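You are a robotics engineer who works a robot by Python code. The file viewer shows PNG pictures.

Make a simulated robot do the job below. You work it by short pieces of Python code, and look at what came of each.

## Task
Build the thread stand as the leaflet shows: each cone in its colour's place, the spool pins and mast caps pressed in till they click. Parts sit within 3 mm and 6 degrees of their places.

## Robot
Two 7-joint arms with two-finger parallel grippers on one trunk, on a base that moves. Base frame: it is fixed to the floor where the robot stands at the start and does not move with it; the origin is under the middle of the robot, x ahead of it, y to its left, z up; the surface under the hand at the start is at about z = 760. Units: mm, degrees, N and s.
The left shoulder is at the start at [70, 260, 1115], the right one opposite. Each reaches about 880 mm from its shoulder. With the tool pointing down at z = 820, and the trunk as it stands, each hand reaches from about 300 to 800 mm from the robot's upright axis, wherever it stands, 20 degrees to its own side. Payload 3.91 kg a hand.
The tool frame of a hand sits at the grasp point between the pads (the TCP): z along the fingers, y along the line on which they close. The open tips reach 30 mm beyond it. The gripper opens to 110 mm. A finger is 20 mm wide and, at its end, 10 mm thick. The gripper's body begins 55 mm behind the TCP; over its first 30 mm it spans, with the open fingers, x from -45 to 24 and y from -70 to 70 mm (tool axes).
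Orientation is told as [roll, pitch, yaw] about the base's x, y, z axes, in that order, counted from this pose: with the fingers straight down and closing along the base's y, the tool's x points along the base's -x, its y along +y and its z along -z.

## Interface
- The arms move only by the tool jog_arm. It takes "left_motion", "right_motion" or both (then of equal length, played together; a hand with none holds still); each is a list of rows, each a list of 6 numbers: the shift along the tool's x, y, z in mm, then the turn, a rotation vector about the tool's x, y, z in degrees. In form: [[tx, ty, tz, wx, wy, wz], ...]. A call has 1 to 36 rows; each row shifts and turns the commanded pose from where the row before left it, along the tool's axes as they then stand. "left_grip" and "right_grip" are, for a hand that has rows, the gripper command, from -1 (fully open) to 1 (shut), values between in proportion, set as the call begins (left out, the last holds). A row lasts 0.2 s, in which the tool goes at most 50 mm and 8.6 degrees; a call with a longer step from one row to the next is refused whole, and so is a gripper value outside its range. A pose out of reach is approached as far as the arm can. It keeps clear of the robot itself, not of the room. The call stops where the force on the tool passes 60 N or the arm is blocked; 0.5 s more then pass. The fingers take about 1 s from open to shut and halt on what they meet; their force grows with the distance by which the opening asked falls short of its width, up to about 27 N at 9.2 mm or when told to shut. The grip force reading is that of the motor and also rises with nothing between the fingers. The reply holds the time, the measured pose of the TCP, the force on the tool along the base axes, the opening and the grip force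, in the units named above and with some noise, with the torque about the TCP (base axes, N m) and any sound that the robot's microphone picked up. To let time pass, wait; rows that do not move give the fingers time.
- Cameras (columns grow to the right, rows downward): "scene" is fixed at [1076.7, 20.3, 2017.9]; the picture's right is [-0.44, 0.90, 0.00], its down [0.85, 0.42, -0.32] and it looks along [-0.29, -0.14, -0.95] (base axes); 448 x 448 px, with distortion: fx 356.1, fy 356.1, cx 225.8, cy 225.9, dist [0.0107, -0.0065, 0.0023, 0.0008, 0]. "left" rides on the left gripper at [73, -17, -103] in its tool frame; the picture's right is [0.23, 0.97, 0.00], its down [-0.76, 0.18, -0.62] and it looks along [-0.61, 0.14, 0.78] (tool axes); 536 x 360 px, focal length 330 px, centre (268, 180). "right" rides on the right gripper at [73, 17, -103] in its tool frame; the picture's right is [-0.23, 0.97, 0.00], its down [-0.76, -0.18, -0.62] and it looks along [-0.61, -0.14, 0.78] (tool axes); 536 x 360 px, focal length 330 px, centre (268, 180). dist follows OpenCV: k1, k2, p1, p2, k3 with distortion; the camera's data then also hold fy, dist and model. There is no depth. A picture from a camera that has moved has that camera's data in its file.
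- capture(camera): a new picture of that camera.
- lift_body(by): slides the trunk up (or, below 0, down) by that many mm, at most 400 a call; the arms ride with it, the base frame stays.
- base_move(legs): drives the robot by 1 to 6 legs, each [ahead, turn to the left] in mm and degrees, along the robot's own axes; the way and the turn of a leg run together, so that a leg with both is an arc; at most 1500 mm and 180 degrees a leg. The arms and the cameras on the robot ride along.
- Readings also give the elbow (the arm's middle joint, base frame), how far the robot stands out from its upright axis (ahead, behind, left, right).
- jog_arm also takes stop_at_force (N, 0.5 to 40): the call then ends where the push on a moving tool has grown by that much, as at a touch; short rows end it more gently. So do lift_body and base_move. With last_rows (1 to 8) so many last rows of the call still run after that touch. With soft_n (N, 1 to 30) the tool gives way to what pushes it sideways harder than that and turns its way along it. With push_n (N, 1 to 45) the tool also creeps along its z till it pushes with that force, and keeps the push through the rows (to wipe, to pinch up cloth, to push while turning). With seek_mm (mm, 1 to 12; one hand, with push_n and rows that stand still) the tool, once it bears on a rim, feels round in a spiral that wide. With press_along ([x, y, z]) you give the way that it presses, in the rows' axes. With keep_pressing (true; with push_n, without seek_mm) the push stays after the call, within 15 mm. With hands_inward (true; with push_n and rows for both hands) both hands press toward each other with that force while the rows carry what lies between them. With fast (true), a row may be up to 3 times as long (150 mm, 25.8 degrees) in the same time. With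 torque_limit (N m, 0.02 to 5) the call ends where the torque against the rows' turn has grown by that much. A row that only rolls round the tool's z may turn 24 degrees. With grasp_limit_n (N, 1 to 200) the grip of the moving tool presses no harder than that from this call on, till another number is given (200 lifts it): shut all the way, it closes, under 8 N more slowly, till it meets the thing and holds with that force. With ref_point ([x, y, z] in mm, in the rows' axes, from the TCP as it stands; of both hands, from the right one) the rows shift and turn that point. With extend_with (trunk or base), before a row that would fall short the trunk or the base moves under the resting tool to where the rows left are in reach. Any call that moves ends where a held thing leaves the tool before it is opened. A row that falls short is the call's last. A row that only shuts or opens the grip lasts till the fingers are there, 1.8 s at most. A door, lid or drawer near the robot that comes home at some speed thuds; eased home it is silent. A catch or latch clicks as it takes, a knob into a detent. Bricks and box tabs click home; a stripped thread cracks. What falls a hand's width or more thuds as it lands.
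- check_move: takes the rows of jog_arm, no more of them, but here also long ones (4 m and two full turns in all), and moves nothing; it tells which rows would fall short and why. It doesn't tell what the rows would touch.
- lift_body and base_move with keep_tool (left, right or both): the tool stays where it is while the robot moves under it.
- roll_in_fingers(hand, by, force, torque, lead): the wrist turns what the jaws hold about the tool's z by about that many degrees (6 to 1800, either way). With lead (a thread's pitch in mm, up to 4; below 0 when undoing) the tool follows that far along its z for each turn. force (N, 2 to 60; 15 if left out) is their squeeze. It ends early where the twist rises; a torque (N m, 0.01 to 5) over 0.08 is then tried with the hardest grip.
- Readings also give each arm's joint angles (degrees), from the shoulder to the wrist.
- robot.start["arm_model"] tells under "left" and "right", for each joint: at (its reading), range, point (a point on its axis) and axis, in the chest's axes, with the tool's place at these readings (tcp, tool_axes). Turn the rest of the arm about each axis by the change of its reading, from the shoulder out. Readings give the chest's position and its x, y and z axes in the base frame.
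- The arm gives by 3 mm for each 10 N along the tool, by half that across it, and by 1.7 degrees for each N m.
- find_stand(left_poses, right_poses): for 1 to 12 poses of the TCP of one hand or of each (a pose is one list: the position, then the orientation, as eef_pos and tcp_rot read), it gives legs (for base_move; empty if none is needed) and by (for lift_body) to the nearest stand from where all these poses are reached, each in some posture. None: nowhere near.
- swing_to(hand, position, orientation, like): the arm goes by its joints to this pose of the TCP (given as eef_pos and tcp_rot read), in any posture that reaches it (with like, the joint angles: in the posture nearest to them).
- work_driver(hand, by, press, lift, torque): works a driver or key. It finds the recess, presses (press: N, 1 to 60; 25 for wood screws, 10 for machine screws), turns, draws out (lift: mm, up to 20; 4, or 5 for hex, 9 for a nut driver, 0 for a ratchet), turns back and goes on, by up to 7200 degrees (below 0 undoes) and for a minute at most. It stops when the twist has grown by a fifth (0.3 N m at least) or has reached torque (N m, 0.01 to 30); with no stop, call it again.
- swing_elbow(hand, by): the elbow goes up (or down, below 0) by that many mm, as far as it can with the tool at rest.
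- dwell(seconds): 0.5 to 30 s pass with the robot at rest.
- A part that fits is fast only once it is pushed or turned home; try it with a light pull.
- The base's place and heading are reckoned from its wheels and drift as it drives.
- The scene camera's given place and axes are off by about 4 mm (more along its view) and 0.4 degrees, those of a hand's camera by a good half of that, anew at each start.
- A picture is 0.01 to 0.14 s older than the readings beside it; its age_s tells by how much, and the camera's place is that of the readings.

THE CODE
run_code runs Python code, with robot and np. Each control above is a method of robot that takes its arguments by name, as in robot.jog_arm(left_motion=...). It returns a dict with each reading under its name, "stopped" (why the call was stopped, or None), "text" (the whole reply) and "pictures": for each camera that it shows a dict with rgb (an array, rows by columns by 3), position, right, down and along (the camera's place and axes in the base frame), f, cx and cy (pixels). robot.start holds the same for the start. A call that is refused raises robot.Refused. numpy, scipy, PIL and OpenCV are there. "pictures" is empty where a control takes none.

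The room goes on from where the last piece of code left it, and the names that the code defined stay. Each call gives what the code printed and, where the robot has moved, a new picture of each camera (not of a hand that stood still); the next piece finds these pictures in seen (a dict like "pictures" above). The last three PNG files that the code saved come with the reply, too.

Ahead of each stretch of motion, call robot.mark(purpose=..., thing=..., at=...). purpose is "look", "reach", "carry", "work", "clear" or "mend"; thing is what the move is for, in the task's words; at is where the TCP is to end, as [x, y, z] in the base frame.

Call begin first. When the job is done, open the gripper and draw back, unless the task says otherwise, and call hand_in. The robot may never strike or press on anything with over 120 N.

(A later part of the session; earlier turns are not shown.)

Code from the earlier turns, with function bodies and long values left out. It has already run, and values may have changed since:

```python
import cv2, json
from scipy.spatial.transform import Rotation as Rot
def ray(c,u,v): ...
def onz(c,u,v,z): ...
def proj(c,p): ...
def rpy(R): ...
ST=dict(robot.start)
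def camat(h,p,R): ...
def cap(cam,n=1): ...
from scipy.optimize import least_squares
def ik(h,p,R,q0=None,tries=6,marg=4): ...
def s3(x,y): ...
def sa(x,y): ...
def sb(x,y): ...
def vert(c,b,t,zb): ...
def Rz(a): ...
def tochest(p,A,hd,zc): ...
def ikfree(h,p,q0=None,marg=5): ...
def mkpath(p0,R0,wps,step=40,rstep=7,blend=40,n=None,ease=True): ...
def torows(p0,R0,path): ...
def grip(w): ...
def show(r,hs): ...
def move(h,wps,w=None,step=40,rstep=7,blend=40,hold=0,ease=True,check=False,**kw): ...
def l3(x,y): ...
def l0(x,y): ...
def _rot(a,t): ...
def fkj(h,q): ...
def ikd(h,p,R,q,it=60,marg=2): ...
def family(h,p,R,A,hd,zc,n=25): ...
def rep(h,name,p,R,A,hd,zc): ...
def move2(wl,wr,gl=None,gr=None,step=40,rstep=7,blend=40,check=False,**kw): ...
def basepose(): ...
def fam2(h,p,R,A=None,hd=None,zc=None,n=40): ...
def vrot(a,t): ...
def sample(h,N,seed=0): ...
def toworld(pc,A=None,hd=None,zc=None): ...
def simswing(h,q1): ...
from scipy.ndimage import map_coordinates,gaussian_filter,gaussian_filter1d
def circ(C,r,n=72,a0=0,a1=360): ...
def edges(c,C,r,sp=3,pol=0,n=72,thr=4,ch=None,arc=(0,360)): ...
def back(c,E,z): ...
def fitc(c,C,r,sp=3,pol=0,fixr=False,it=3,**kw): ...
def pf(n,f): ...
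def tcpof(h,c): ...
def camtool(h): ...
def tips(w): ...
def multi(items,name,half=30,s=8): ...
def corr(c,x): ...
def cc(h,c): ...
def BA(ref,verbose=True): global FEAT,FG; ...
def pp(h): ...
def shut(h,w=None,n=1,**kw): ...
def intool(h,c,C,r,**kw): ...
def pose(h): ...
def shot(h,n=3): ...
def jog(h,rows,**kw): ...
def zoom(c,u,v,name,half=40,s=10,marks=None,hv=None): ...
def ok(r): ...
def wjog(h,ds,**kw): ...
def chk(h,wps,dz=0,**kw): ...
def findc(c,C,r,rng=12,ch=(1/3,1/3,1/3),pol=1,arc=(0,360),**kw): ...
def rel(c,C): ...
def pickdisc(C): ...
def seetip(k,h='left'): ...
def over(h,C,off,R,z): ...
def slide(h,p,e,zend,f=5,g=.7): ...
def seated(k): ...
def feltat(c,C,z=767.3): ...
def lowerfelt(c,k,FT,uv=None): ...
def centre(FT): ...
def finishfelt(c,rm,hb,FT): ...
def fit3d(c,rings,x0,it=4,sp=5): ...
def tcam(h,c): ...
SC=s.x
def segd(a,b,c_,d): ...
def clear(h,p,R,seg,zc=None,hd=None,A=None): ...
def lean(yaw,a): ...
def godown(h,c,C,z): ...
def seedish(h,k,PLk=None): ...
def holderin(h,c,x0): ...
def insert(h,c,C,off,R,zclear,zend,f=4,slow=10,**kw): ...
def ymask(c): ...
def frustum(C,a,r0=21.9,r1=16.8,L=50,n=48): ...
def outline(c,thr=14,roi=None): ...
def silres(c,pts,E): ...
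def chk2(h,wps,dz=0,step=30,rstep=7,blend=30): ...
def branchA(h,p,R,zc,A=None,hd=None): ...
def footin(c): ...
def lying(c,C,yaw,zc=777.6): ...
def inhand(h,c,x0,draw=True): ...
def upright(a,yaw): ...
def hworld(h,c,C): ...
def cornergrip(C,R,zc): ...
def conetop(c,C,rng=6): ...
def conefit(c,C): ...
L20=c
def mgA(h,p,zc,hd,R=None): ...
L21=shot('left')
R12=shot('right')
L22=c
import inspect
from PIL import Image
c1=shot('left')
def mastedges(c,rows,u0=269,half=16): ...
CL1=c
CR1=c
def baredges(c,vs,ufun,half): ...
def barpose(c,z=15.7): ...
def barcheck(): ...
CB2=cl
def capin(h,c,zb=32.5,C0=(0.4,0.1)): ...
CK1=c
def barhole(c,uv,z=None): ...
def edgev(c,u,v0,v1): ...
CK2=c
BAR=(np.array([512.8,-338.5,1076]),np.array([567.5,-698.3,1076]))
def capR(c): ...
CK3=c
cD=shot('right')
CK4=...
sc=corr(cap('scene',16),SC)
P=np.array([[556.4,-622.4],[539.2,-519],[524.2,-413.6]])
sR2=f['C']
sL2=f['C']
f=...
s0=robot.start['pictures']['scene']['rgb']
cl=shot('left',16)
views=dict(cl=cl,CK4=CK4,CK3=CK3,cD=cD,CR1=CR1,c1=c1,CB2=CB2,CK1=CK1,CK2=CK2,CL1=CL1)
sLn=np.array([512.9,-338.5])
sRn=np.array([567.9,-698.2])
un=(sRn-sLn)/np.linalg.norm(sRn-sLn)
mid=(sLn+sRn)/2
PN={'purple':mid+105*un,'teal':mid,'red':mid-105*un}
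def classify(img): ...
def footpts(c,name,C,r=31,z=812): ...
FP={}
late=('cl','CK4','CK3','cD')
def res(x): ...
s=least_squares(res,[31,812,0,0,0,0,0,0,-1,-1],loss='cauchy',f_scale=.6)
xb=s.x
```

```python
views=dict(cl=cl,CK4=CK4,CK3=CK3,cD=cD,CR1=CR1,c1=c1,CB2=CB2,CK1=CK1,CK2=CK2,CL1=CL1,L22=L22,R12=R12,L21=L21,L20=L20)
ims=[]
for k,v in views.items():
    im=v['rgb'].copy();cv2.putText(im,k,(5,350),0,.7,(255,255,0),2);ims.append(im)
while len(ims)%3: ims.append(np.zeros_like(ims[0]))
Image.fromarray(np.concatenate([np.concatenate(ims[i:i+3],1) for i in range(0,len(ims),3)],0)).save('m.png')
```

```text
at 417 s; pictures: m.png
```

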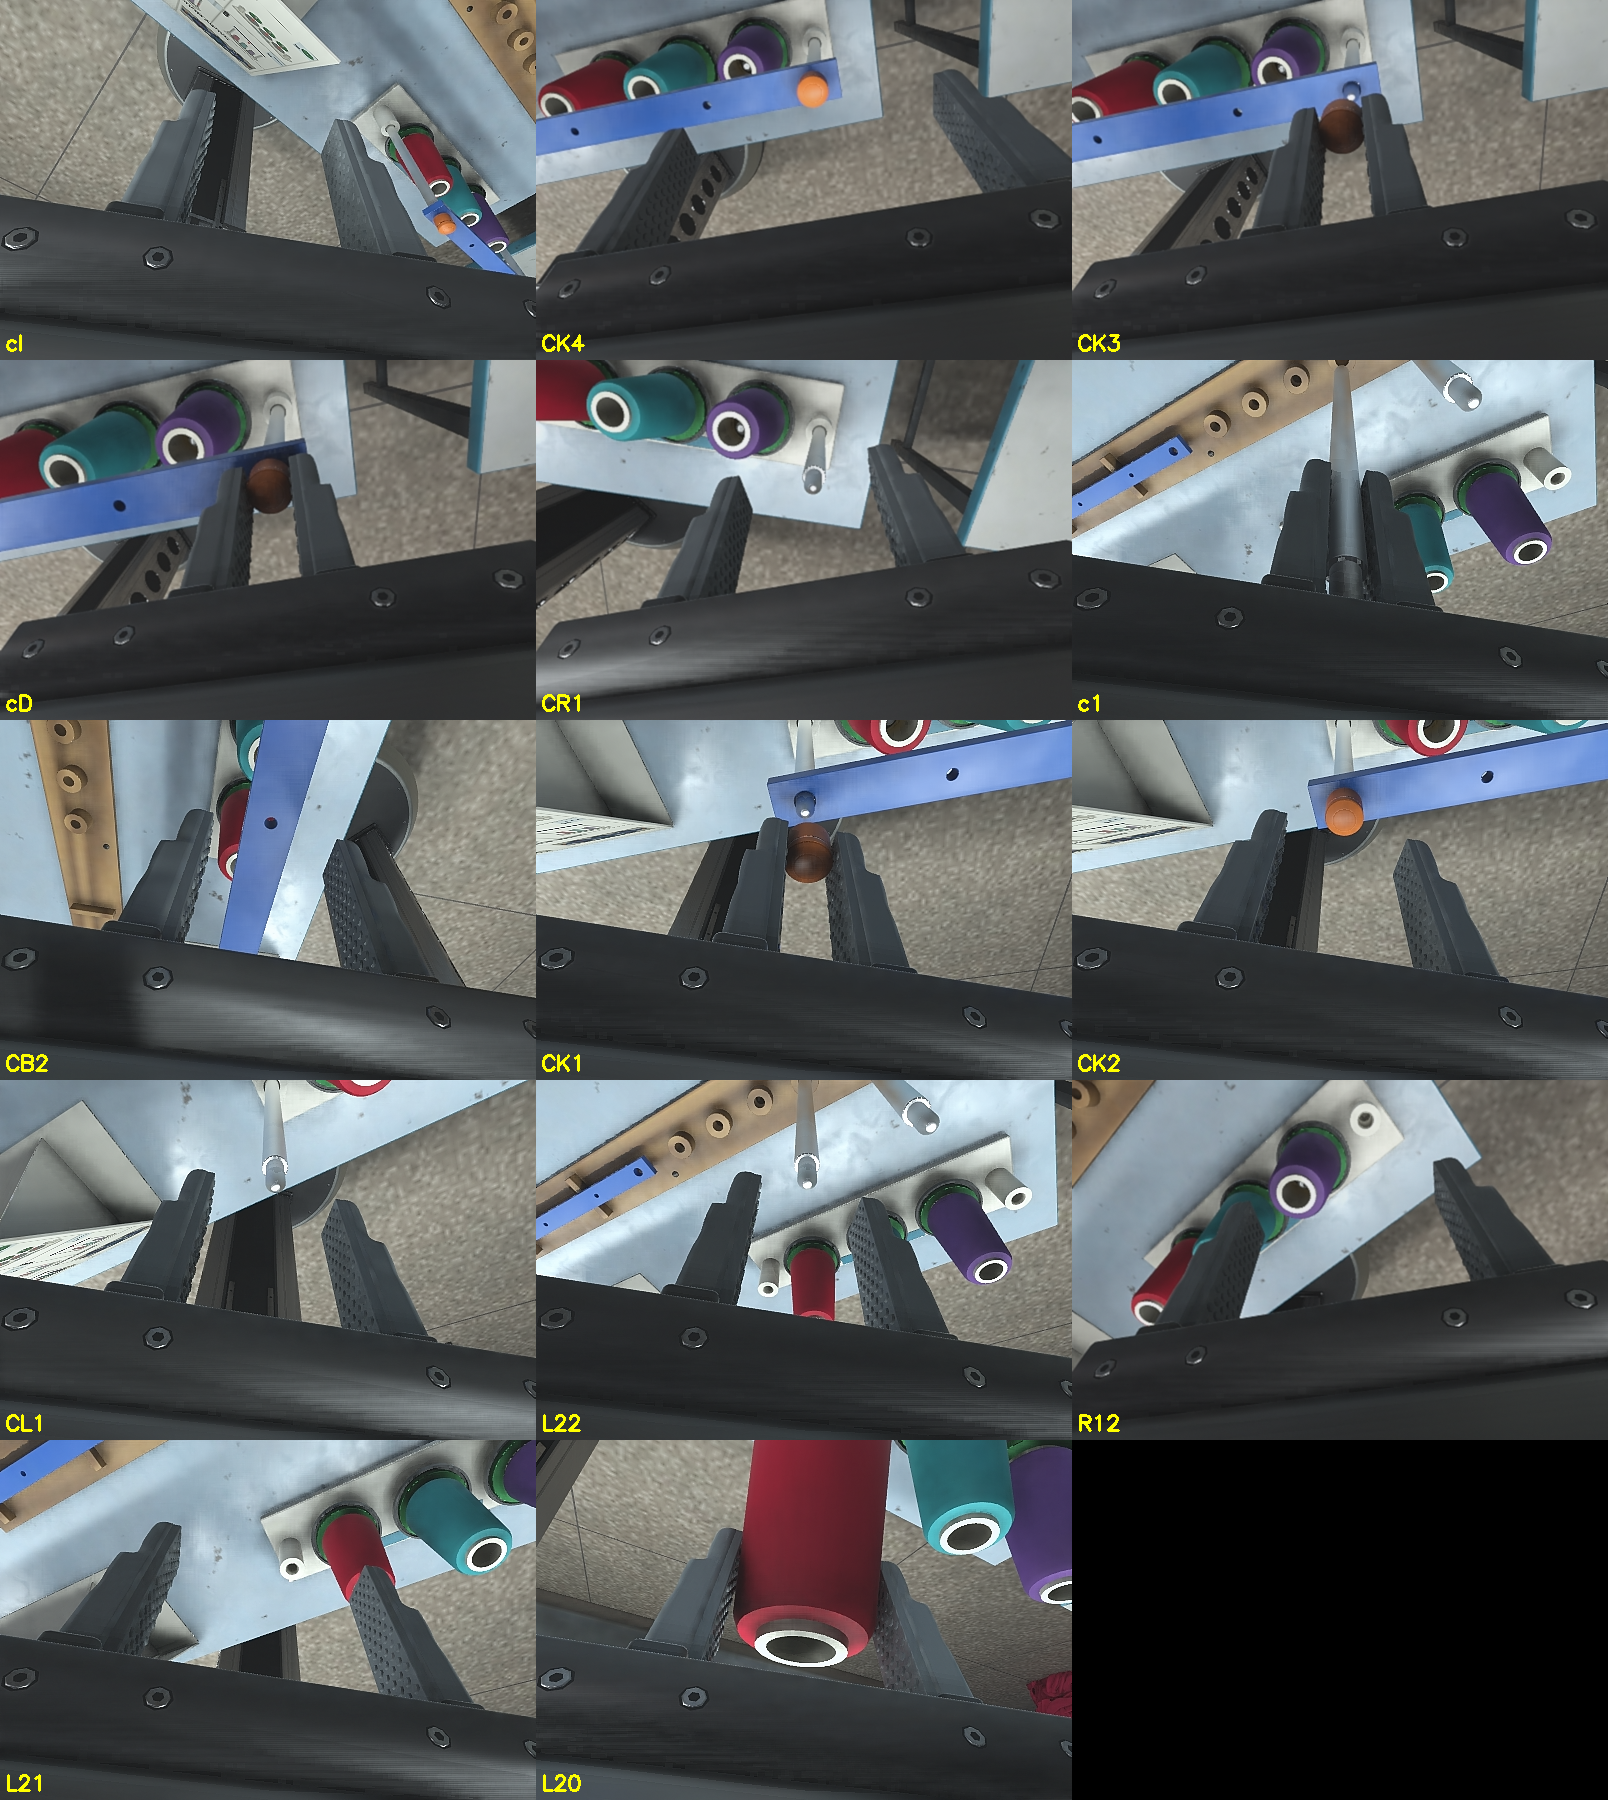

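```python
V=dict(cl=cl,CK4=CK4,CK3=CK3,cD=cD,CR1=CR1,c1=c1,CB2=CB2,CK1=CK1,CK2=CK2,L22=L22,R12=R12,L21=L21,L20=L20)
names=list(V);cn=list(PN)
def adj(c,x):
    d=dict(c);Q=Rot.from_rotvec(np.radians(x[3:6])).as_matrix();d['position']=c['position']+x[:3]
    for k in ('right','down','along'): d[k]=Q@c[k]
    return d
def colat(c,P): return np.stack([map_coordinates(c['rgb'][...,j].astype(float),[P[:,1],P[:,0]],order=1,mode='nearest') for j in range(3)],1)
def radial(c,E,C,dr):
    W=back(c,E,C[2]);d=W-C;d[:,2]=0;d/=np.linalg.norm(d,axis=1)[:,None];return np.atleast_2d(proj(c,W+d*dr))
def footE(c,name,C,r):
    ch={'red':(1,-1,0),'purple':(.3,-1,.7),'teal':(0,-.6,1)}[name]
    az=np.degrees(np.arctan2(*(c['position'][:2]-C[:2])[::-1]))
    E=edges(c,C,r,3,-1,n=60,thr=1.5,ch=ch,arc=(az-85,az+85))
    if len(E)==0: return E
    o=colat(c,radial(c,E,C,2.2));i=colat(c,radial(c,E,C,-2.5))
    ok_=(o[:,1]>o[:,0]+6)&(o[:,1]>o[:,2]+3)
    ok_&={'red':i[:,0]>i[:,1]+30,'purple':i[:,2]>i[:,1]+15,'teal':(i[:,2]>i[:,0]+20)&(i[:,2]>i[:,1]-6)}[name]
    return E[ok_]
def ringE(c,C,r,pol):
    E=edges(c,C,r,2.5,pol,n=60,thr=8)
    if len(E)==0: return E
    w=colat(c,radial(c,E,C,2.1*pol));return E[(w.min(1)>195)&(np.ptp(w,axis=1)<28)]
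X=dict(top=np.array([[*PN[n],939.] for n in cn]),foot=np.array([PN[n] for n in cn]),g=np.array([34.4,820.8,12.2,16.75,836,8.2]),v=np.zeros((len(names),6)))
X['top'][2,:2]+=[2.5,-.5];X['foot'][2]+=[2,-1]
for i,n in enumerate(names):
    if n in late: X['v'][i,:2]=[1.2,1.3]
v0=X['v'].copy()
def pack(X): return np.concatenate([X[k].ravel() for k in ('top','foot','g','v')])
def unpack(x): return dict(top=x[:9].reshape(3,3),foot=x[9:15].reshape(3,2),g=x[15:21],v=x[21:].reshape(-1,6))
def circle(X,kind,j):
    if kind=='in': return X['top'][j],X['g'][2]
    if kind=='out': return X['top'][j],X['g'][3]
    if kind=='foot': return np.r_[X['foot'][j],X['g'][1]],X['g'][0]
    return np.r_[(sLn,sRn)[j],X['g'][4]],(X['g'][5] if kind=='hole' else 16.)
for it in range(3):
    obs=[]
    for i,n in enumerate(names):
        c_=adj(V[n],X['v'][i])
        for j,nm in enumerate(cn):
            if n=='L20' and nm=='red': continue
            for kind,pol in (('in',1),('out',-1)):
                E=ringE(c_,*circle(X,kind,j),pol)
                if len(E)>=10: obs.append((i,kind,j,E))
            E=footE(c_,nm,*circle(X,'foot',j))
            if len(E)>=8: obs.append((i,'foot',j,E))
        for j in (0,1):
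            empty=n in ('L21','L22','R12') or (n=='c1' and j==1)
            C,r_=circle(X,'hole',j)
            if empty:
                E=ringE(c_,C,r_,1)
                if len(E)>=10: obs.append((i,'hole',j,E))
                E=ringE(c_,C,16,-1)
                if len(E)>=10: obs.append((i,'sock',j,E))
            elif (n,j) in (('cl',0),('CK4',1),('CK3',1),('cD',1),('CR1',1),('CK1',0),('CK2',0)):
                E=edges(c_,C,16,2,-1,n=60,thr=2)
                if len(E)>=10: obs.append((i,'sock',j,E))
    def res(x):
        Y=unpack(x);cs=[adj(V[n],Y['v'][i]) for i,n in enumerate(names)];o=[]
        for i,kind,j,E in obs:
            C,r_=circle(Y,kind,j);e=(np.linalg.norm(back(cs[i],E,C[2])[:,:2]-C[:2],axis=1)-r_)/.35
            o.append(np.sign(e)*np.sqrt(np.log1p(e*e))*.45)
        return np.r_[np.concatenate(o),((Y['v']-v0)/np.array([1.2,1.2,1.2,.25,.25,.25])).ravel(),(Y['g'][4]-836)/1.]
    s=least_squares(res,pack(X),max_nfev=25);X=unpack(s.x)
    print(it,len(obs),'top',(X['top']-[[*PN[n],0] for n in cn]).round(1).tolist(),'foot',(X['foot']-[PN[n] for n in cn]).round(1).tolist(),X['g'].round(1))
cov=np.linalg.inv(s.jac.T@s.jac);print('sd',np.sqrt(np.diag(cov))[:15].round(2))
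print([(names[i],k,j,len(E)) for i,k,j,E in obs if j==2 or k in('sock','hole')]);print(dict(zip(names,X['v'].round(1).tolist())))
```

```text
0 95 top [[0.7, -0.5, 939.6], [0.1, 0.6, 939.7], [2.6, -1.0, 939.6]] foot [[1.6, 0.1], [0.9, 1.4], [2.5, -1.1]] [ 34.1 823.2  12.1  16.6 836.    8.2]
1 94 top [[0.7, -0.5, 939.8], [0.2, 0.5, 939.8], [2.8, -1.2, 939.7]] foot [[1.6, 0.1], [1.0, 1.4], [2.6, -1.2]] [ 34.1 823.4  12.1  16.6 836.2   8.2]
2 94 top [[0.7, -0.6, 939.9], [0.2, 0.5, 939.9], [2.8, -1.2, 939.8]] foot [[1.6, 0.1], [1.0, 1.4], [2.6, -1.2]] [ 34.1 823.5  12.1  16.6 836.2   8.2]
sd [0.14 0.13 0.41 0.16 0.16 0.39 0.19 0.21 0.39 0.13 0.12 0.15 0.14 0.17 0.15]
[('cl', 'in', 2, 45), ('cl', 'out', 2, 44), ('cl', 'foot', 2, 31), ('cl', 'sock', 0, 53), ('CK4', 'in', 2, 28), ('CK4', 'out', 2, 28), ('CK4', 'foot', 2, 14), ('CK4', 'sock', 1, 32), ('CK3', 'in', 2, 13), ('CK3', 'out', 2, 12), ('CK3', 'foot', 2, 16), ('CK3', 'sock', 1, 26), ('cD', 'foot', 2, 16), ('cD', 'sock', 1, 34), ('CR1', 'foot', 2, 11), ('CR1', 'sock', 1, 38), ('c1', 'hole', 1, 60), ('c1', 'sock', 1, 60), ('CB2', 'in', 2, 17), ('CB2', 'out', 2, 18), ('CB2', 'foot', 2, 26), ('CK1', 'in', 2, 32), ('CK1', 'out', 2, 31), ('CK1', 'sock', 0, 14), ('CK2', 'in', 2, 33), ('CK2', 'out', 2, 32), ('CK2', 'sock', 0, 14), ('L22', 'foot', 2, 42), ('L22', 'hole', 0, 60), ('L22', 'sock', 0, 60), ('L22', 'hole', 1, 60), ('L22', 'sock', 1, 60), ('R12', 'in', 2, 40), ('R12', 'out', 2, 38), ('R12', 'foot', 2, 9), ('R12', 'hole', 1, 60), ('R12', 'sock', 1, 41), ('L21', 'foot', 2, 60), ('L21', 'hole', 0, 60), ('L21', 'sock', 0, 50)]
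{'cl': [0.2, 1.5, 0.8, -0.0, 0.1, 0.2], 'CK4': [2.1, 1.7, 0.1, 0.1, 0.0, 0.2], 'CK3': [1.7, 1.8, -0.7, 0.1, 0.1, 0.2], 'cD': [2.5, 0.6, -0.5, 0.1, 0.0, 0.2], 'CR1': [0.3, -0.4, -0.3, 0.1, 0.1, -0.0], 'c1': [-0.3, 0.1, 0.8, -0.0, 0.0, 0.1], 'CB2': [-0.7, -0.1, -0.1, -0.0, 0.0, 0.0], 'CK1': [-0.4, -0.4, -0.4, -0.2, -0.0, -0.1], 'CK2': [-0.2, -0.5, -0.1, -0.2, 0.0, 0.0], 'L22': [-0.2, 0.2, 0.5, -0.0, 0.1, 0.1], 'R12': [0.3, -0.7, -0.4, 0.1, 0.0, -0.0], 'L21': [-0.6, -0.3, 0.3, -0.0, -0.0, 0.1], 'L20': [-0.1, -0.3, -0.3, -0.1, -0.1, 0.1]}
at 417 s; pictures: none, as the robot has not moved
```

```python
VA={n:adj(V[n],X['v'][i]) for i,n in enumerate(names)}
# felts (outer edge of the green against the dark disc)
pts={nm:[] for nm in cn}
for n,c_ in VA.items():
    if n=='L20': continue
    for nm in cn:
        C=np.r_[PN[nm],808.];az=np.degrees(np.arctan2(*(c_['position'][:2]-C[:2])[::-1]))
        E=edges(c_,C,39.5,4,-1,n=90,thr=1.5,ch=(-.5,1,-.5),arc=(az-130,az+130))
        if len(E)==0: continue
        i_=colat(c_,radial(c_,E,C,-2));o_=colat(c_,radial(c_,E,C,1.8))
        k=(i_[:,1]>i_[:,0]+14)&(i_[:,1]>i_[:,2]+8)&(np.abs(o_[:,1]-o_[:,0])<12)&(o_.max(1)<120)
        if k.sum()>8: pts[nm].append((n,E[k]))
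def resf(x): return np.concatenate([np.linalg.norm(back(VA[n],E,x[1])[:,:2]-PN[nm]-x[2+2*j:4+2*j],axis=1)-x[0] for j,nm in enumerate(cn) for n,E in pts[nm]])
s=least_squares(resf,[39.5,808,0,0,0,0,0,0],loss='cauchy',f_scale=.5);print('felts',s.x.round(1),np.median(np.abs(s.fun)),{nm:[(n,len(E)) for n,E in pts[nm]] for nm in cn})
for a in (-40,-45,-55):
    RN=lean(188.7,a);clear('right',[526,-416,910],RN,BAR)
for zc in (1300,1360):
    clear('right',[526,-416,910],lean(188.7,-45),BAR,zc=zc)
```

```text
felts [ 39.2 810.1  -0.1   0.5  -0.5  -0.3   0.6   0.1] 0.29844824893075383 {'purple': [('CK4', 44), ('CK3', 38), ('cD', 47), ('CR1', 61), ('c1', 55), ('L22', 59), ('R12', 64), ('L21', 17)], 'teal': [('cl', 12), ('CK4', 34), ('CK3', 36), ('cD', 38), ('CR1', 59), ('c1', 44), ('L22', 17), ('R12', 45), ('L21', 66)], 'red': [('cl', 36), ('CK4', 9), ('CK3', 17), ('cD', 18), ('CR1', 10), ('CB2', 16), ('CK1', 19), ('CK2', 19), ('L22', 56), ('L21', 63)]}
[ 526 -416  910] [   0.  -40. -171.] err 0
    [  75.   38. -142.  105.  -42.   14.  -16.] elbow [ 718. -515. 1317.] upper 282 fore 166 j5 166 j6 125
    [  62.   46. -115.  103.  -64.    8.  -22.] elbow [ 685. -565. 1273.] upper 237 fore 171 j5 171 j6 125
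    [ 47.  48. -91. 101. -79.   2. -26.] elbow [ 651. -588. 1232.] upper 185 fore 167 j5 176 j6 125
[ 526 -416  910] [   0.  -45. -171.] err 0
    [  75.   36. -142.  101.  -43.   21.  -17.] elbow [ 719. -505. 1312.] upper 279 fore 173 j5 173 j6 139
    [  61.   44. -116.   99.  -65.   15.  -25.] elbow [ 687. -554. 1268.] upper 235 fore 179 j5 180 j6 139
    [ 50.  46. -96.  97. -79.   9. -29.] elbow [ 660. -574. 1234.] upper 193 fore 174 j5 185 j6 139
[ 526 -416  910] [   0.  -55. -171.] err 0
    [  73.   32. -144.   93.  -45.   35.  -21.] elbow [ 719. -479. 1297.] upper 270 fore 185 j5 185 j6 167
    [  63.   38. -123.   89.  -65.   29.  -30.] elbow [ 697. -518. 1264.] upper 237 fore 191 j5 194 j6 167
    [  54.   41. -105.   86.  -79.   22.  -35.] elbow [ 675. -539. 1234.] upper 203 fore 185 j5 202 j6 167
[ 526 -416  910] [   0.  -45. -171.] err 0
    [  92.   44. -143.  121.  -49.   22.   -9.] elbow [ 724. -543. 1286.] upper 217 fore 171 j5 171 j6 139
    [  82.   50. -124.  121.  -65.   20.  -11.] elbow [ 706. -579. 1245.] upper 193 fore 173 j5 173 j6 139
    [  73.   53. -110.  120.  -74.   19.  -12.] elbow [ 693. -596. 1217.] upper 173 fore 174 j5 174 j6 139
    [ 65.  54. -98. 120. -82.  18. -13.] elbow [ 680. -605. 1192.] upper 153 fore 167 j5 176 j6 139
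[ 526 -416  910] [   0.  -45. -171.] err 0
    [  83.   40. -144.  112.  -45.   21.  -13.] elbow [ 726. -522. 1301.] upper 253 fore 173 j5 173 j6 139
    [  68.   48. -115.  110.  -68.   16.  -18.] elbow [ 694. -574. 1247.] upper 210 fore 178 j5 178 j6 139
    [ 57.  50. -97. 109. -80.  12. -20.] elbow [ 672. -592. 1213.] upper 177 fore 171 j5 181 j6 139
at 417 s; pictures: none, as the robot has not moved
```

```python
RN=lean(180,-50);CN=np.array([525.9,-417.2,903.]);PG=CN-RN@np.array([0,0,12.]);PRE=PG-RN@np.array([0,0,85.]);print(PG,PRE)
CLref=shot('left',16)
wps=[([690,-630,1150],lean(186,-12)),([700,-480,1060],lean(180,-40)),(PRE+[35,0,29],RN),(PRE,RN)]
o1=chk2('right',wps,step=36);o2=chk('right',wps+[(PG,RN)])
if o1 and o2:
    robot.mark(purpose='mend',thing='red cone',at=[float(x) for x in PG])
    r=move('right',wps,step=36,w=74)
    c=shot('right',6);print(c['p'],rpy(c['R']))
    u,v=proj(c,CN+[0,0,10]);zoom(c,u,v,'z.png',half=110,hv=90,s=4,marks=[proj(c,circ([CN[0],CN[1],939.8],16.6,36)),proj(c,circ([CN[0],CN[1],903],27.5,36))])
    cl=shot('left',6);zoom(cl,440,170,'l.png',half=96,hv=100,s=5)
```

```text
[ 535.09 -417.2   910.71] [ 600.21 -417.2   965.35]
15 right hand would fall short: row 10, 11, 12, 13, 14, 15 (row 10: joint 1, 2 at its end (1 is at the shoulder); short by 24.0 mm and 4.0 degrees; anoth
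13 right hand would fall short: row 7, 8, 9, 10, 11, 12, 13 (row 7: joint 1 at its end (1 is at the shoulder); short by 7.0 mm and 1.0 degrees; another posture of the arm reaches the last pose; with extend_with the robot looks for a place from which the rows are in reach)
at 417 s; pictures: scene
```

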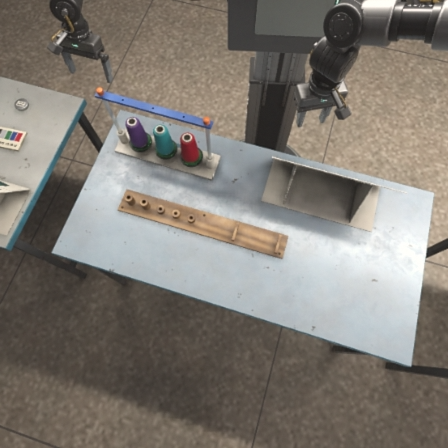

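```python
import io,contextlib
def quiet(f,*a,**k):
    b=io.StringIO()
    with contextlib.redirect_stdout(b): o=f(*a,**k)
    return o,b.getvalue()[:110].strip()
cands={}
cands['A']=[([700,-680,1130],lean(186,8)),([740,-580,1030],lean(182,-10)),([700,-450,1010],lean(180,-42)),(PRE+[35,0,29],RN),(PRE,RN)]
cands['B']=[([660,-680,1130],lean(186,8)),([680,-600,1020],lean(182,-8)),([680,-460,1000],lean(180,-40)),(PRE+[35,0,29],RN),(PRE,RN)]
cands['C']=[([720,-680,1140],lean(186,10)),([800,-580,1040],lean(182,0)),([740,-440,1010],lean(180,-35)),(PRE+[35,0,29],RN),(PRE,RN)]
cands['D']=[([660,-660,1140],lean(186,10)),([700,-520,1040],lean(182,0)),([680,-430,1000],lean(180,-35)),(PRE+[35,0,29],RN),(PRE,RN)]
cands['E']=[([660,-690,1130],lean(186,10)),([720,-640,980],lean(182,0)),([710,-480,960],lean(180,-35)),(PRE+[35,0,20],RN),(PRE,RN)]
for k,w in cands.items():
    print(k,quiet(chk2,'right',w,step=36),quiet(chk,'right',w+[(PG,RN)]))
```

```text
A (True, '17 every row is in reach') (True, '15 every row is in reach')
B (True, '16 every row is in reach') (True, '14 every row is in reach')
C (True, '20 every row is in reach') (True, '17 every row is in reach')
D (True, '18 every row is in reach') (True, '16 every row is in reach')
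E (True, '18 every row is in reach') (True, '16 every row is in reach')
at 417 s; pictures: scene
```

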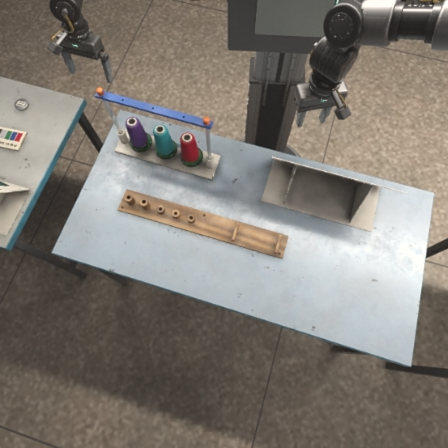

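```python
robot.mark(purpose='mend',thing='red cone',at=[float(x) for x in PG])
r=move('right',cands['A'],step=36,w=74)
c=shot('right',6);print(c['p'],rpy(c['R']))
u,v=proj(c,CN+[0,0,10]);zoom(c,u,v,'z.png',half=110,hv=90,s=4,marks=[proj(c,circ([CN[0],CN[1],939.8],16.6,36)),proj(c,circ([CN[0],CN[1],903],27.5,36))])
cl=shot('left',6);zoom(cl,440,170,'l.png',half=96,hv=100,s=5)
```

```text
t=421.6 stopped=None
 right pos [601.2, -418.7, 964.9] rot [-0.2, -49.8, -179.8] F [-0.1, -0.5, -0.1] M [0.03, -0.01, 0.04] w 73.8 gf 0.0 elbow [706.9, -552.6, 1321.6] q [72.9, 44.7, -122.2, 89.6, -66.8, 33.5, -28.0]
 chest [198.0, -216.6, 1424.1] base [197.4, -215.2, 22.9]
 right joints allow a turn about the tool's z of: [200.0, -150.0]
[ 600.59 -418.66  964.79] [  -0.18  -49.76 -179.75]
at 422 s; pictures: scene, right, z.png, l.png
```

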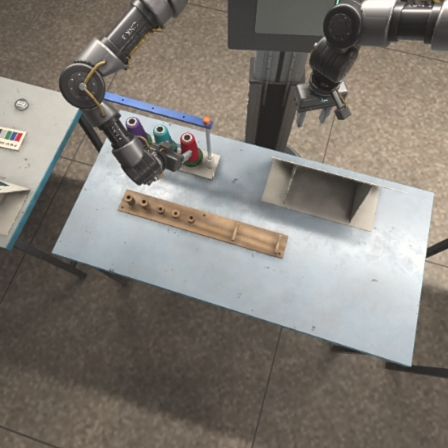

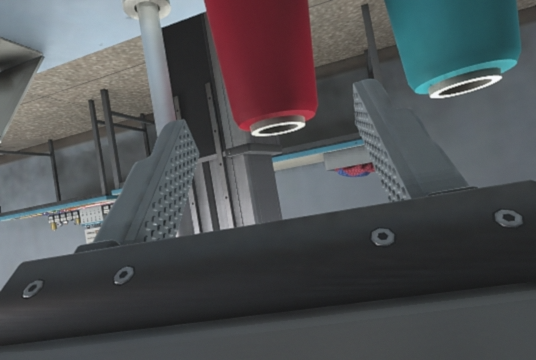

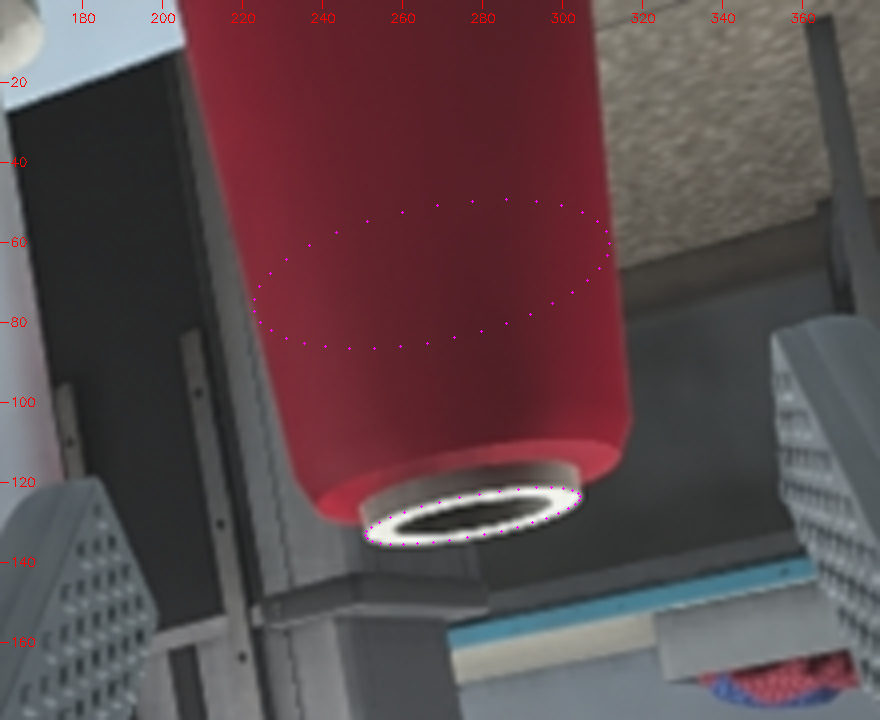

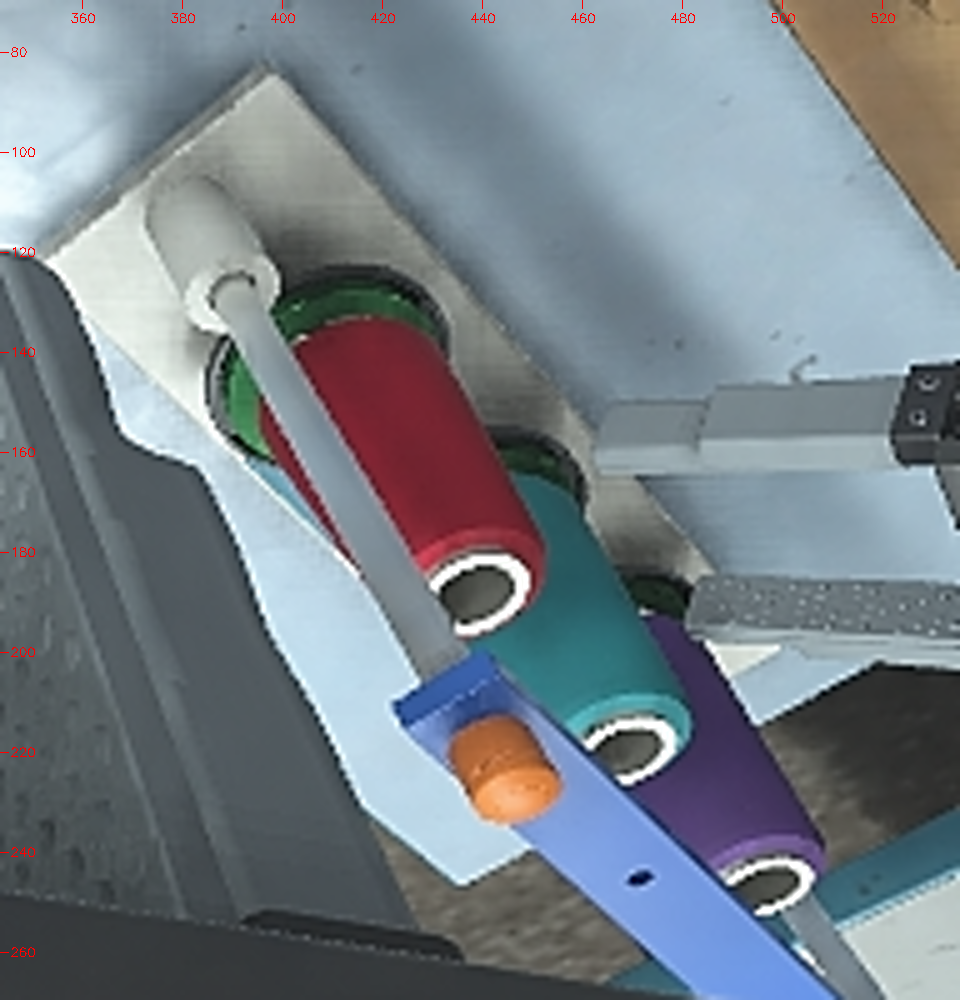

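```python
d=rel(c,PG);print(d)
fr=[(.35,.18),(.35,.22),(.3,.22),(0,.18),(0,.13),(0,.07)]
r=jog('right',[[d[0]*a,d[1]*a,d[2]*b] for a,b in fr],stop_at_force=3)
c=shot('right',6);print(c['p'],rpy(c['R']),rel(c,CN))
Image.fromarray(c['rgb']).resize((1072,720),Image.LANCZOS).save('r.png')
# static left camera: track the red cone against the stand
def redpos(ref=None):
    cl=shot('left',16);d=dict(VA['cl']);d['rgb']=cl['rgb']
    # drift of the left camera from the plate's corner and the socket
    a=CLref['rgb'][70:135,362:425].astype(np.float32).mean(2);b=cl['rgb'][70:135,362:425].astype(np.float32).mean(2)
    m=np.ones_like(a,np.uint8);m[48:,36:]=0
    W=np.eye(2,3,dtype=np.float32);cv2.findTransformECC(a,b,W,cv2.MOTION_TRANSLATION,(3,60,1e-6),m,3)
    d['cx']=d['cx']+W[0,2];d['cy']=d['cy']+W[1,2]
    out={}
    C=np.r_[PN['red']+[1.5,-.6],939.8]
    for k in range(3):
        Ei=ringE(d,C,12.1,1);Eo=ringE(d,C,16.6,-1)
        if len(Ei)+len(Eo)<15: break
        s=least_squares(lambda x:np.r_[np.linalg.norm(back(d,Ei,939.8)[:,:2]-x,axis=1)-12.1,np.linalg.norm(back(d,Eo,939.8)[:,:2]-x,axis=1)-16.6],C[:2],loss='cauchy',f_scale=.4);C[:2]=s.x;out['top']=((s.x-PN['red']).round(2),len(Ei)+len(Eo))
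    C=np.r_[PN['red']+[1.5,-.6],823.5]
    for k in range(3):
        E=footE(d,'red',C,34.1)
        s=least_squares(lambda x:np.linalg.norm(back(d,E,823.5)[:,:2]-x,axis=1)-34.1,C[:2],loss='cauchy',f_scale=.4);C[:2]=s.x;out['foot']=((s.x-PN['red']).round(2),len(E))
    print('drift',W[:,2].round(2),out);zoom(d,430,165,'l.png',half=55,hv=55,s=9,marks=[proj(d,circ(np.r_[PN['red'],939.8],16.6,30)),proj(d,circ(np.r_[PN['red'],823.5],34.1,40))]);return out
o=redpos()
```

```text
[-1.03 -1.49 84.93]
t=425.4 stopped=None
 right pos [533.2, -415.6, 910.8] rot [-0.2, -49.8, -179.8] F [0.6, -1.1, 0.5] M [-0.02, 0.01, -0.02] w 73.8 gf 0.1 elbow [689.1, -556.0, 1275.5] q [62.8, 44.1, -120.5, 93.2, -59.3, 24.7, -23.3]
 chest [197.9, -216.8, 1424.1] base [197.4, -215.2, 22.9]
 right joints allow a turn about the tool's z of: [200.0, -150.0]
[ 532.99 -415.09  910.91] [  -0.21  -49.75 -179.73] [ 1.45  2.12 10.53]
drift [0.38 0.1 ] {'top': (array([ 2.7 , -0.73]), 90), 'foot': (array([ 2.23, -1.03]), 28)}
at 425 s; pictures: scene, right, r.png, l.png
```

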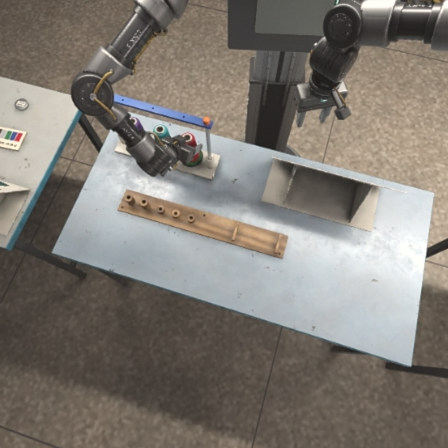

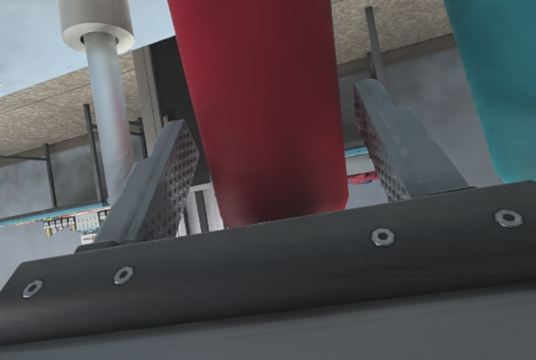

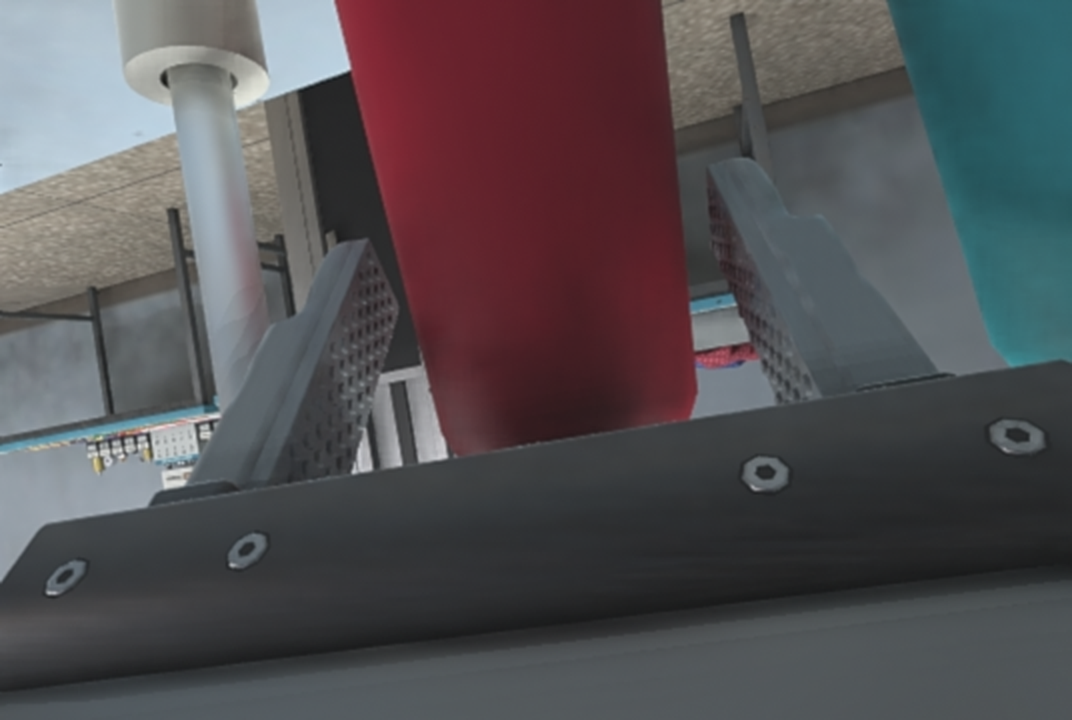

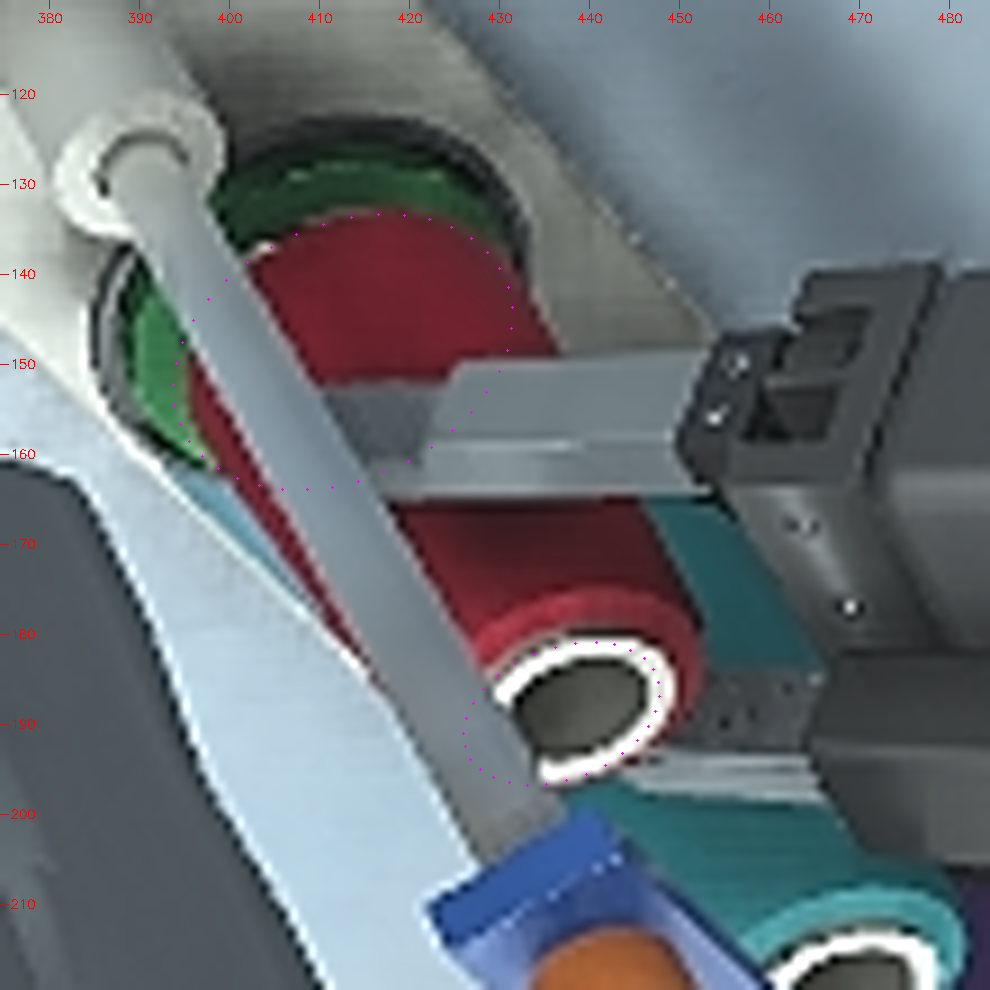

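```python
g=c['rgb'].astype(float);b=(g[...,0]-g[...,1])/(g.sum(2)+1)
def sil(c):
    g=c['rgb'].astype(float);b=gaussian_filter((g[...,0]-g[...,1])/(g.sum(2)+1),.7);ys=[]
    for v in range(10,70,6):
        d=np.gradient(b[v]);ul=150+np.argmax(d[150:215]);ur=310+np.argmin(d[310:360]);ys.append((v,ul,ur))
    P=np.array(ys,float)
    def f(x):
        o=[]
        for v,ul,ur in P:
            for u in (ul,ur):
                o_,d_=ray(c,u,v);t=((x[:2]-o_[:2])@d_[:2])/(d_[:2]@d_[:2]);q=o_+t*d_;o.append(np.linalg.norm(q[:2]-x[:2])-(x[2]-0.078*(q[2]-903)))
        return np.r_[o,(x[0]-525.9)*.5]
    s=least_squares(f,[525.9,-417.2,28]);return s.x
x=sil(c);print(x,rel(c,[x[0],x[1],903]))
dy=float(np.clip(rel(c,[x[0],x[1],903])[1]-0.6,-2,2))
r=jog('right',[[0,dy,0]]+[[0,0,0]]*6,right_grip=1.0,grasp_limit_n=16)
c=shot('right',6);print(c['p'],rpy(c['R']),sil(c))
o=redpos()
```

```text
[ 525.97 -416.45   27.85] [ 1.5   1.37 10.47]
t=427.8 stopped=None
 right pos [533.6, -417.3, 911.4] rot [-0.3, -49.8, -179.7] F [-0.4, 0.3, 1.4] M [0.04, 0.01, -0.01] w 58.0 gf 15.7 elbow [689.1, -556.0, 1275.5] q [62.8, 44.1, -120.6, 93.0, -59.3, 24.9, -23.5]
 chest [197.9, -216.8, 1424.1] base [197.4, -215.2, 22.9]
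 right joints allow a turn about the tool's z of: [200.0, -150.0]
[ 533.43 -416.29  911.19] [  -0.31  -49.79 -179.65] [ 525.99 -416.8    27.91]
drift [0.33 0.12] {'top': (array([ 2.82, -0.35]), 90), 'foot': (array([1.33, 0.24]), 35)}
at 428 s; pictures: scene, right, l.png
```

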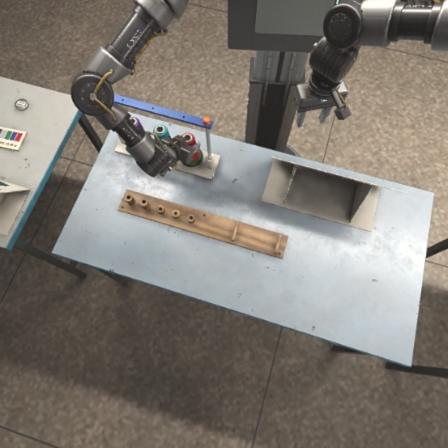

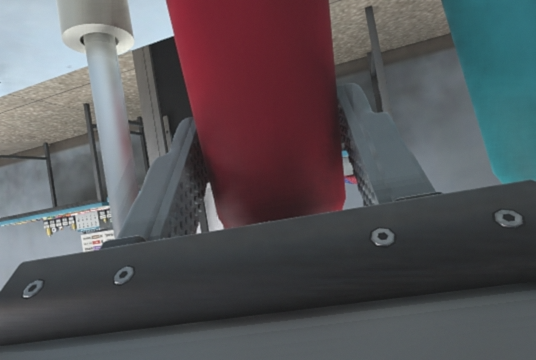

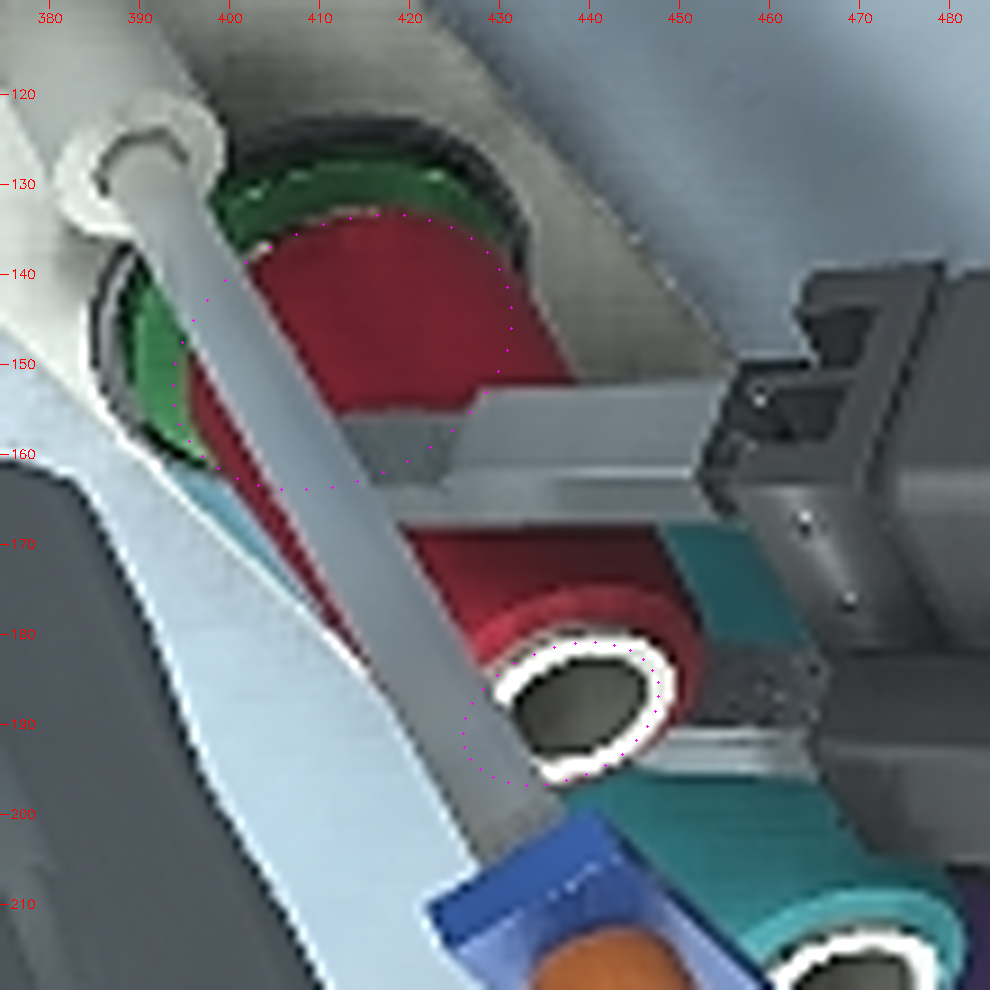

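```python
R=c['R']
r=jog('right',[R.T@np.array(d) for d in ([0,0,2.],[-0.4,0,1.5],[-1.7,0.3,0],[0,0,-1.8],[0,0,-1.9],[0,0,0],[0,0,0])])
c=shot('right',6);print(c['p'],rpy(c['R']),sil(c))
o=redpos()
```

```text
t=429.5 stopped=None
 right pos [532.0, -417.1, 910.4] rot [-0.2, -49.8, -179.7] F [0.1, -1.4, 0.5] M [0.0, -0.02, 0.01] w 58.0 gf 15.4 elbow [688.1, -554.4, 1278.0] q [62.6, 44.2, -120.4, 93.4, -59.3, 24.5, -23.1]
 chest [198.0, -216.9, 1424.1] base [197.4, -215.2, 22.9]
 right joints allow a turn about the tool's z of: [200.0, -150.0]
[ 531.31 -416.64  910.52] [  -0.23  -49.77 -179.67] [ 525.97 -417.48   27.4 ]
drift [0.31 0.05] {'top': (array([ 0.51, -0.16]), 84), 'foot': (array([-0.53, -0.01]), 46)}
at 430 s; pictures: scene, l.png
```

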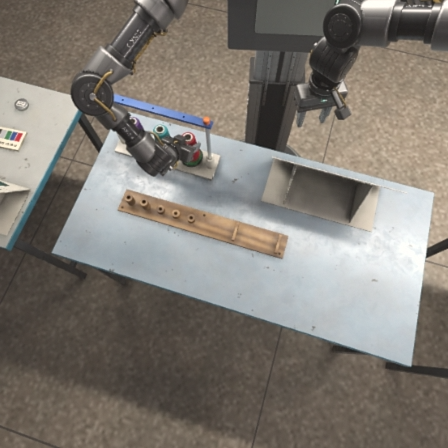

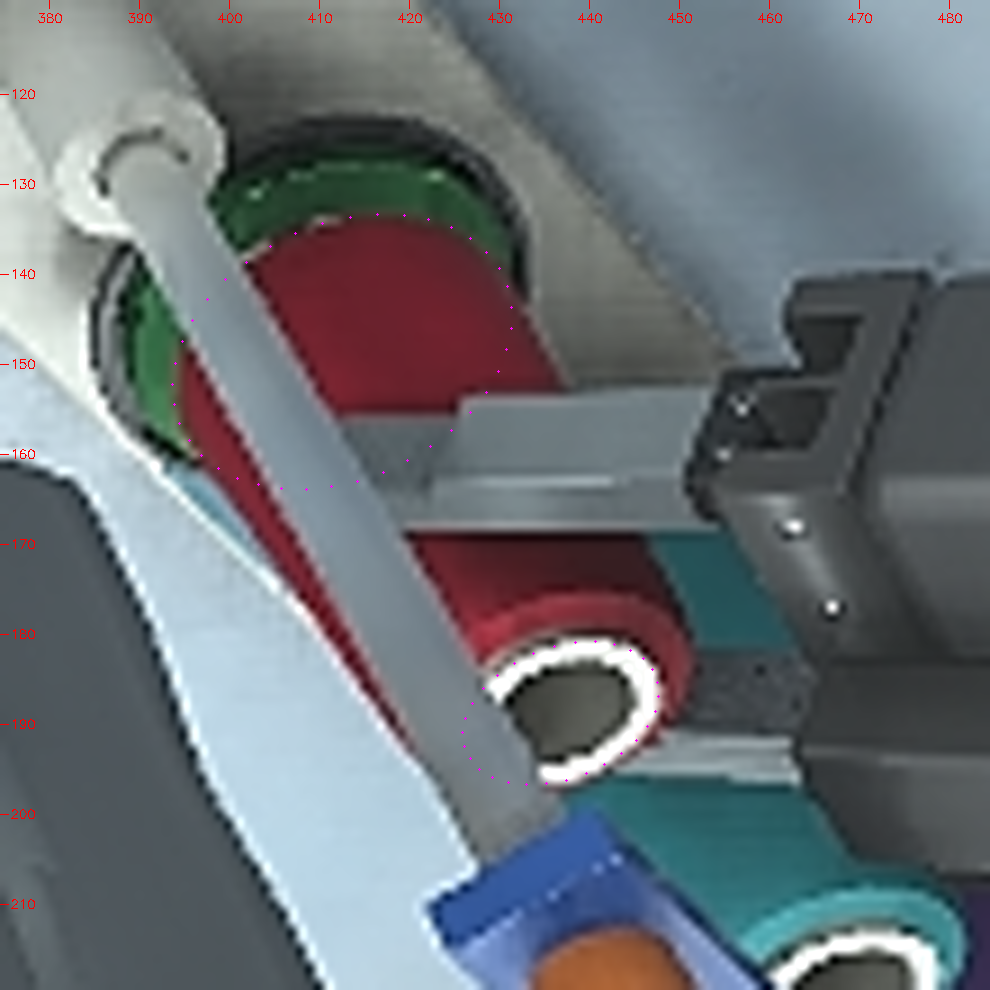

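```python
robot.mark(purpose='clear',thing='red cone',at=[661,-417,1018])
r=jog('right',[[0,0,0],[0,0,0],[0,0,0]]+[[0,0,-z] for z in (5,12,20,28,34,34,24,11)],right_grip=grip(76))
c=shot('right',6);print(c['p'],rpy(c['R']))
o=redpos()
Image.fromarray(c['rgb']).resize((1072,720),Image.LANCZOS).save('r.png')
sc=corr(cap('scene',16),SC)
for nm,uv in zip(('purple','teal','red'),((131.3,120.8),(159.3,128.7),(186.6,136.5))):
    try:
        f=fitc(sc,onz(sc,*uv,939.8),10,sp=1.5,pol=1,thr=2);print('scene',nm,round(f['r'],1),f['n'],f['C'][:2]-PN[nm])
    except Exception as e: print(nm,e)
zoom(sc,158,130,'s.png',half=75,hv=60,s=7)
```

```text
t=432.5 stopped=None
 right pos [659.9, -416.4, 1018.7] rot [-0.3, -49.8, -179.7] F [0.5, -0.1, -0.7] M [0.0, 0.04, 0.02] w 76.3 gf 0.0 elbow [720.9, -533.4, 1370.0] q [82.9, 42.2, -127.1, 83.7, -73.4, 43.2, -34.6]
 chest [197.7, -215.5, 1422.2] base [197.4, -215.2, 22.9]
 right joints allow a turn about the tool's z of: [210.0, -140.0]
[ 660.12 -416.23 1019.19] [  -0.27  -49.8  -179.65]
drift [0.25 0.26] {'top': (array([ 0.61, -0.45]), 84), 'foot': (array([ 0.38, -0.77]), 37)}
scene purple 10.2 72 [0.9  0.38]
scene teal 10.3 72 [0.   1.35]
scene red 9.9 72 [ 0.2  -0.12]
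at 432 s; pictures: scene, right, l.png, r.png, s.png
```

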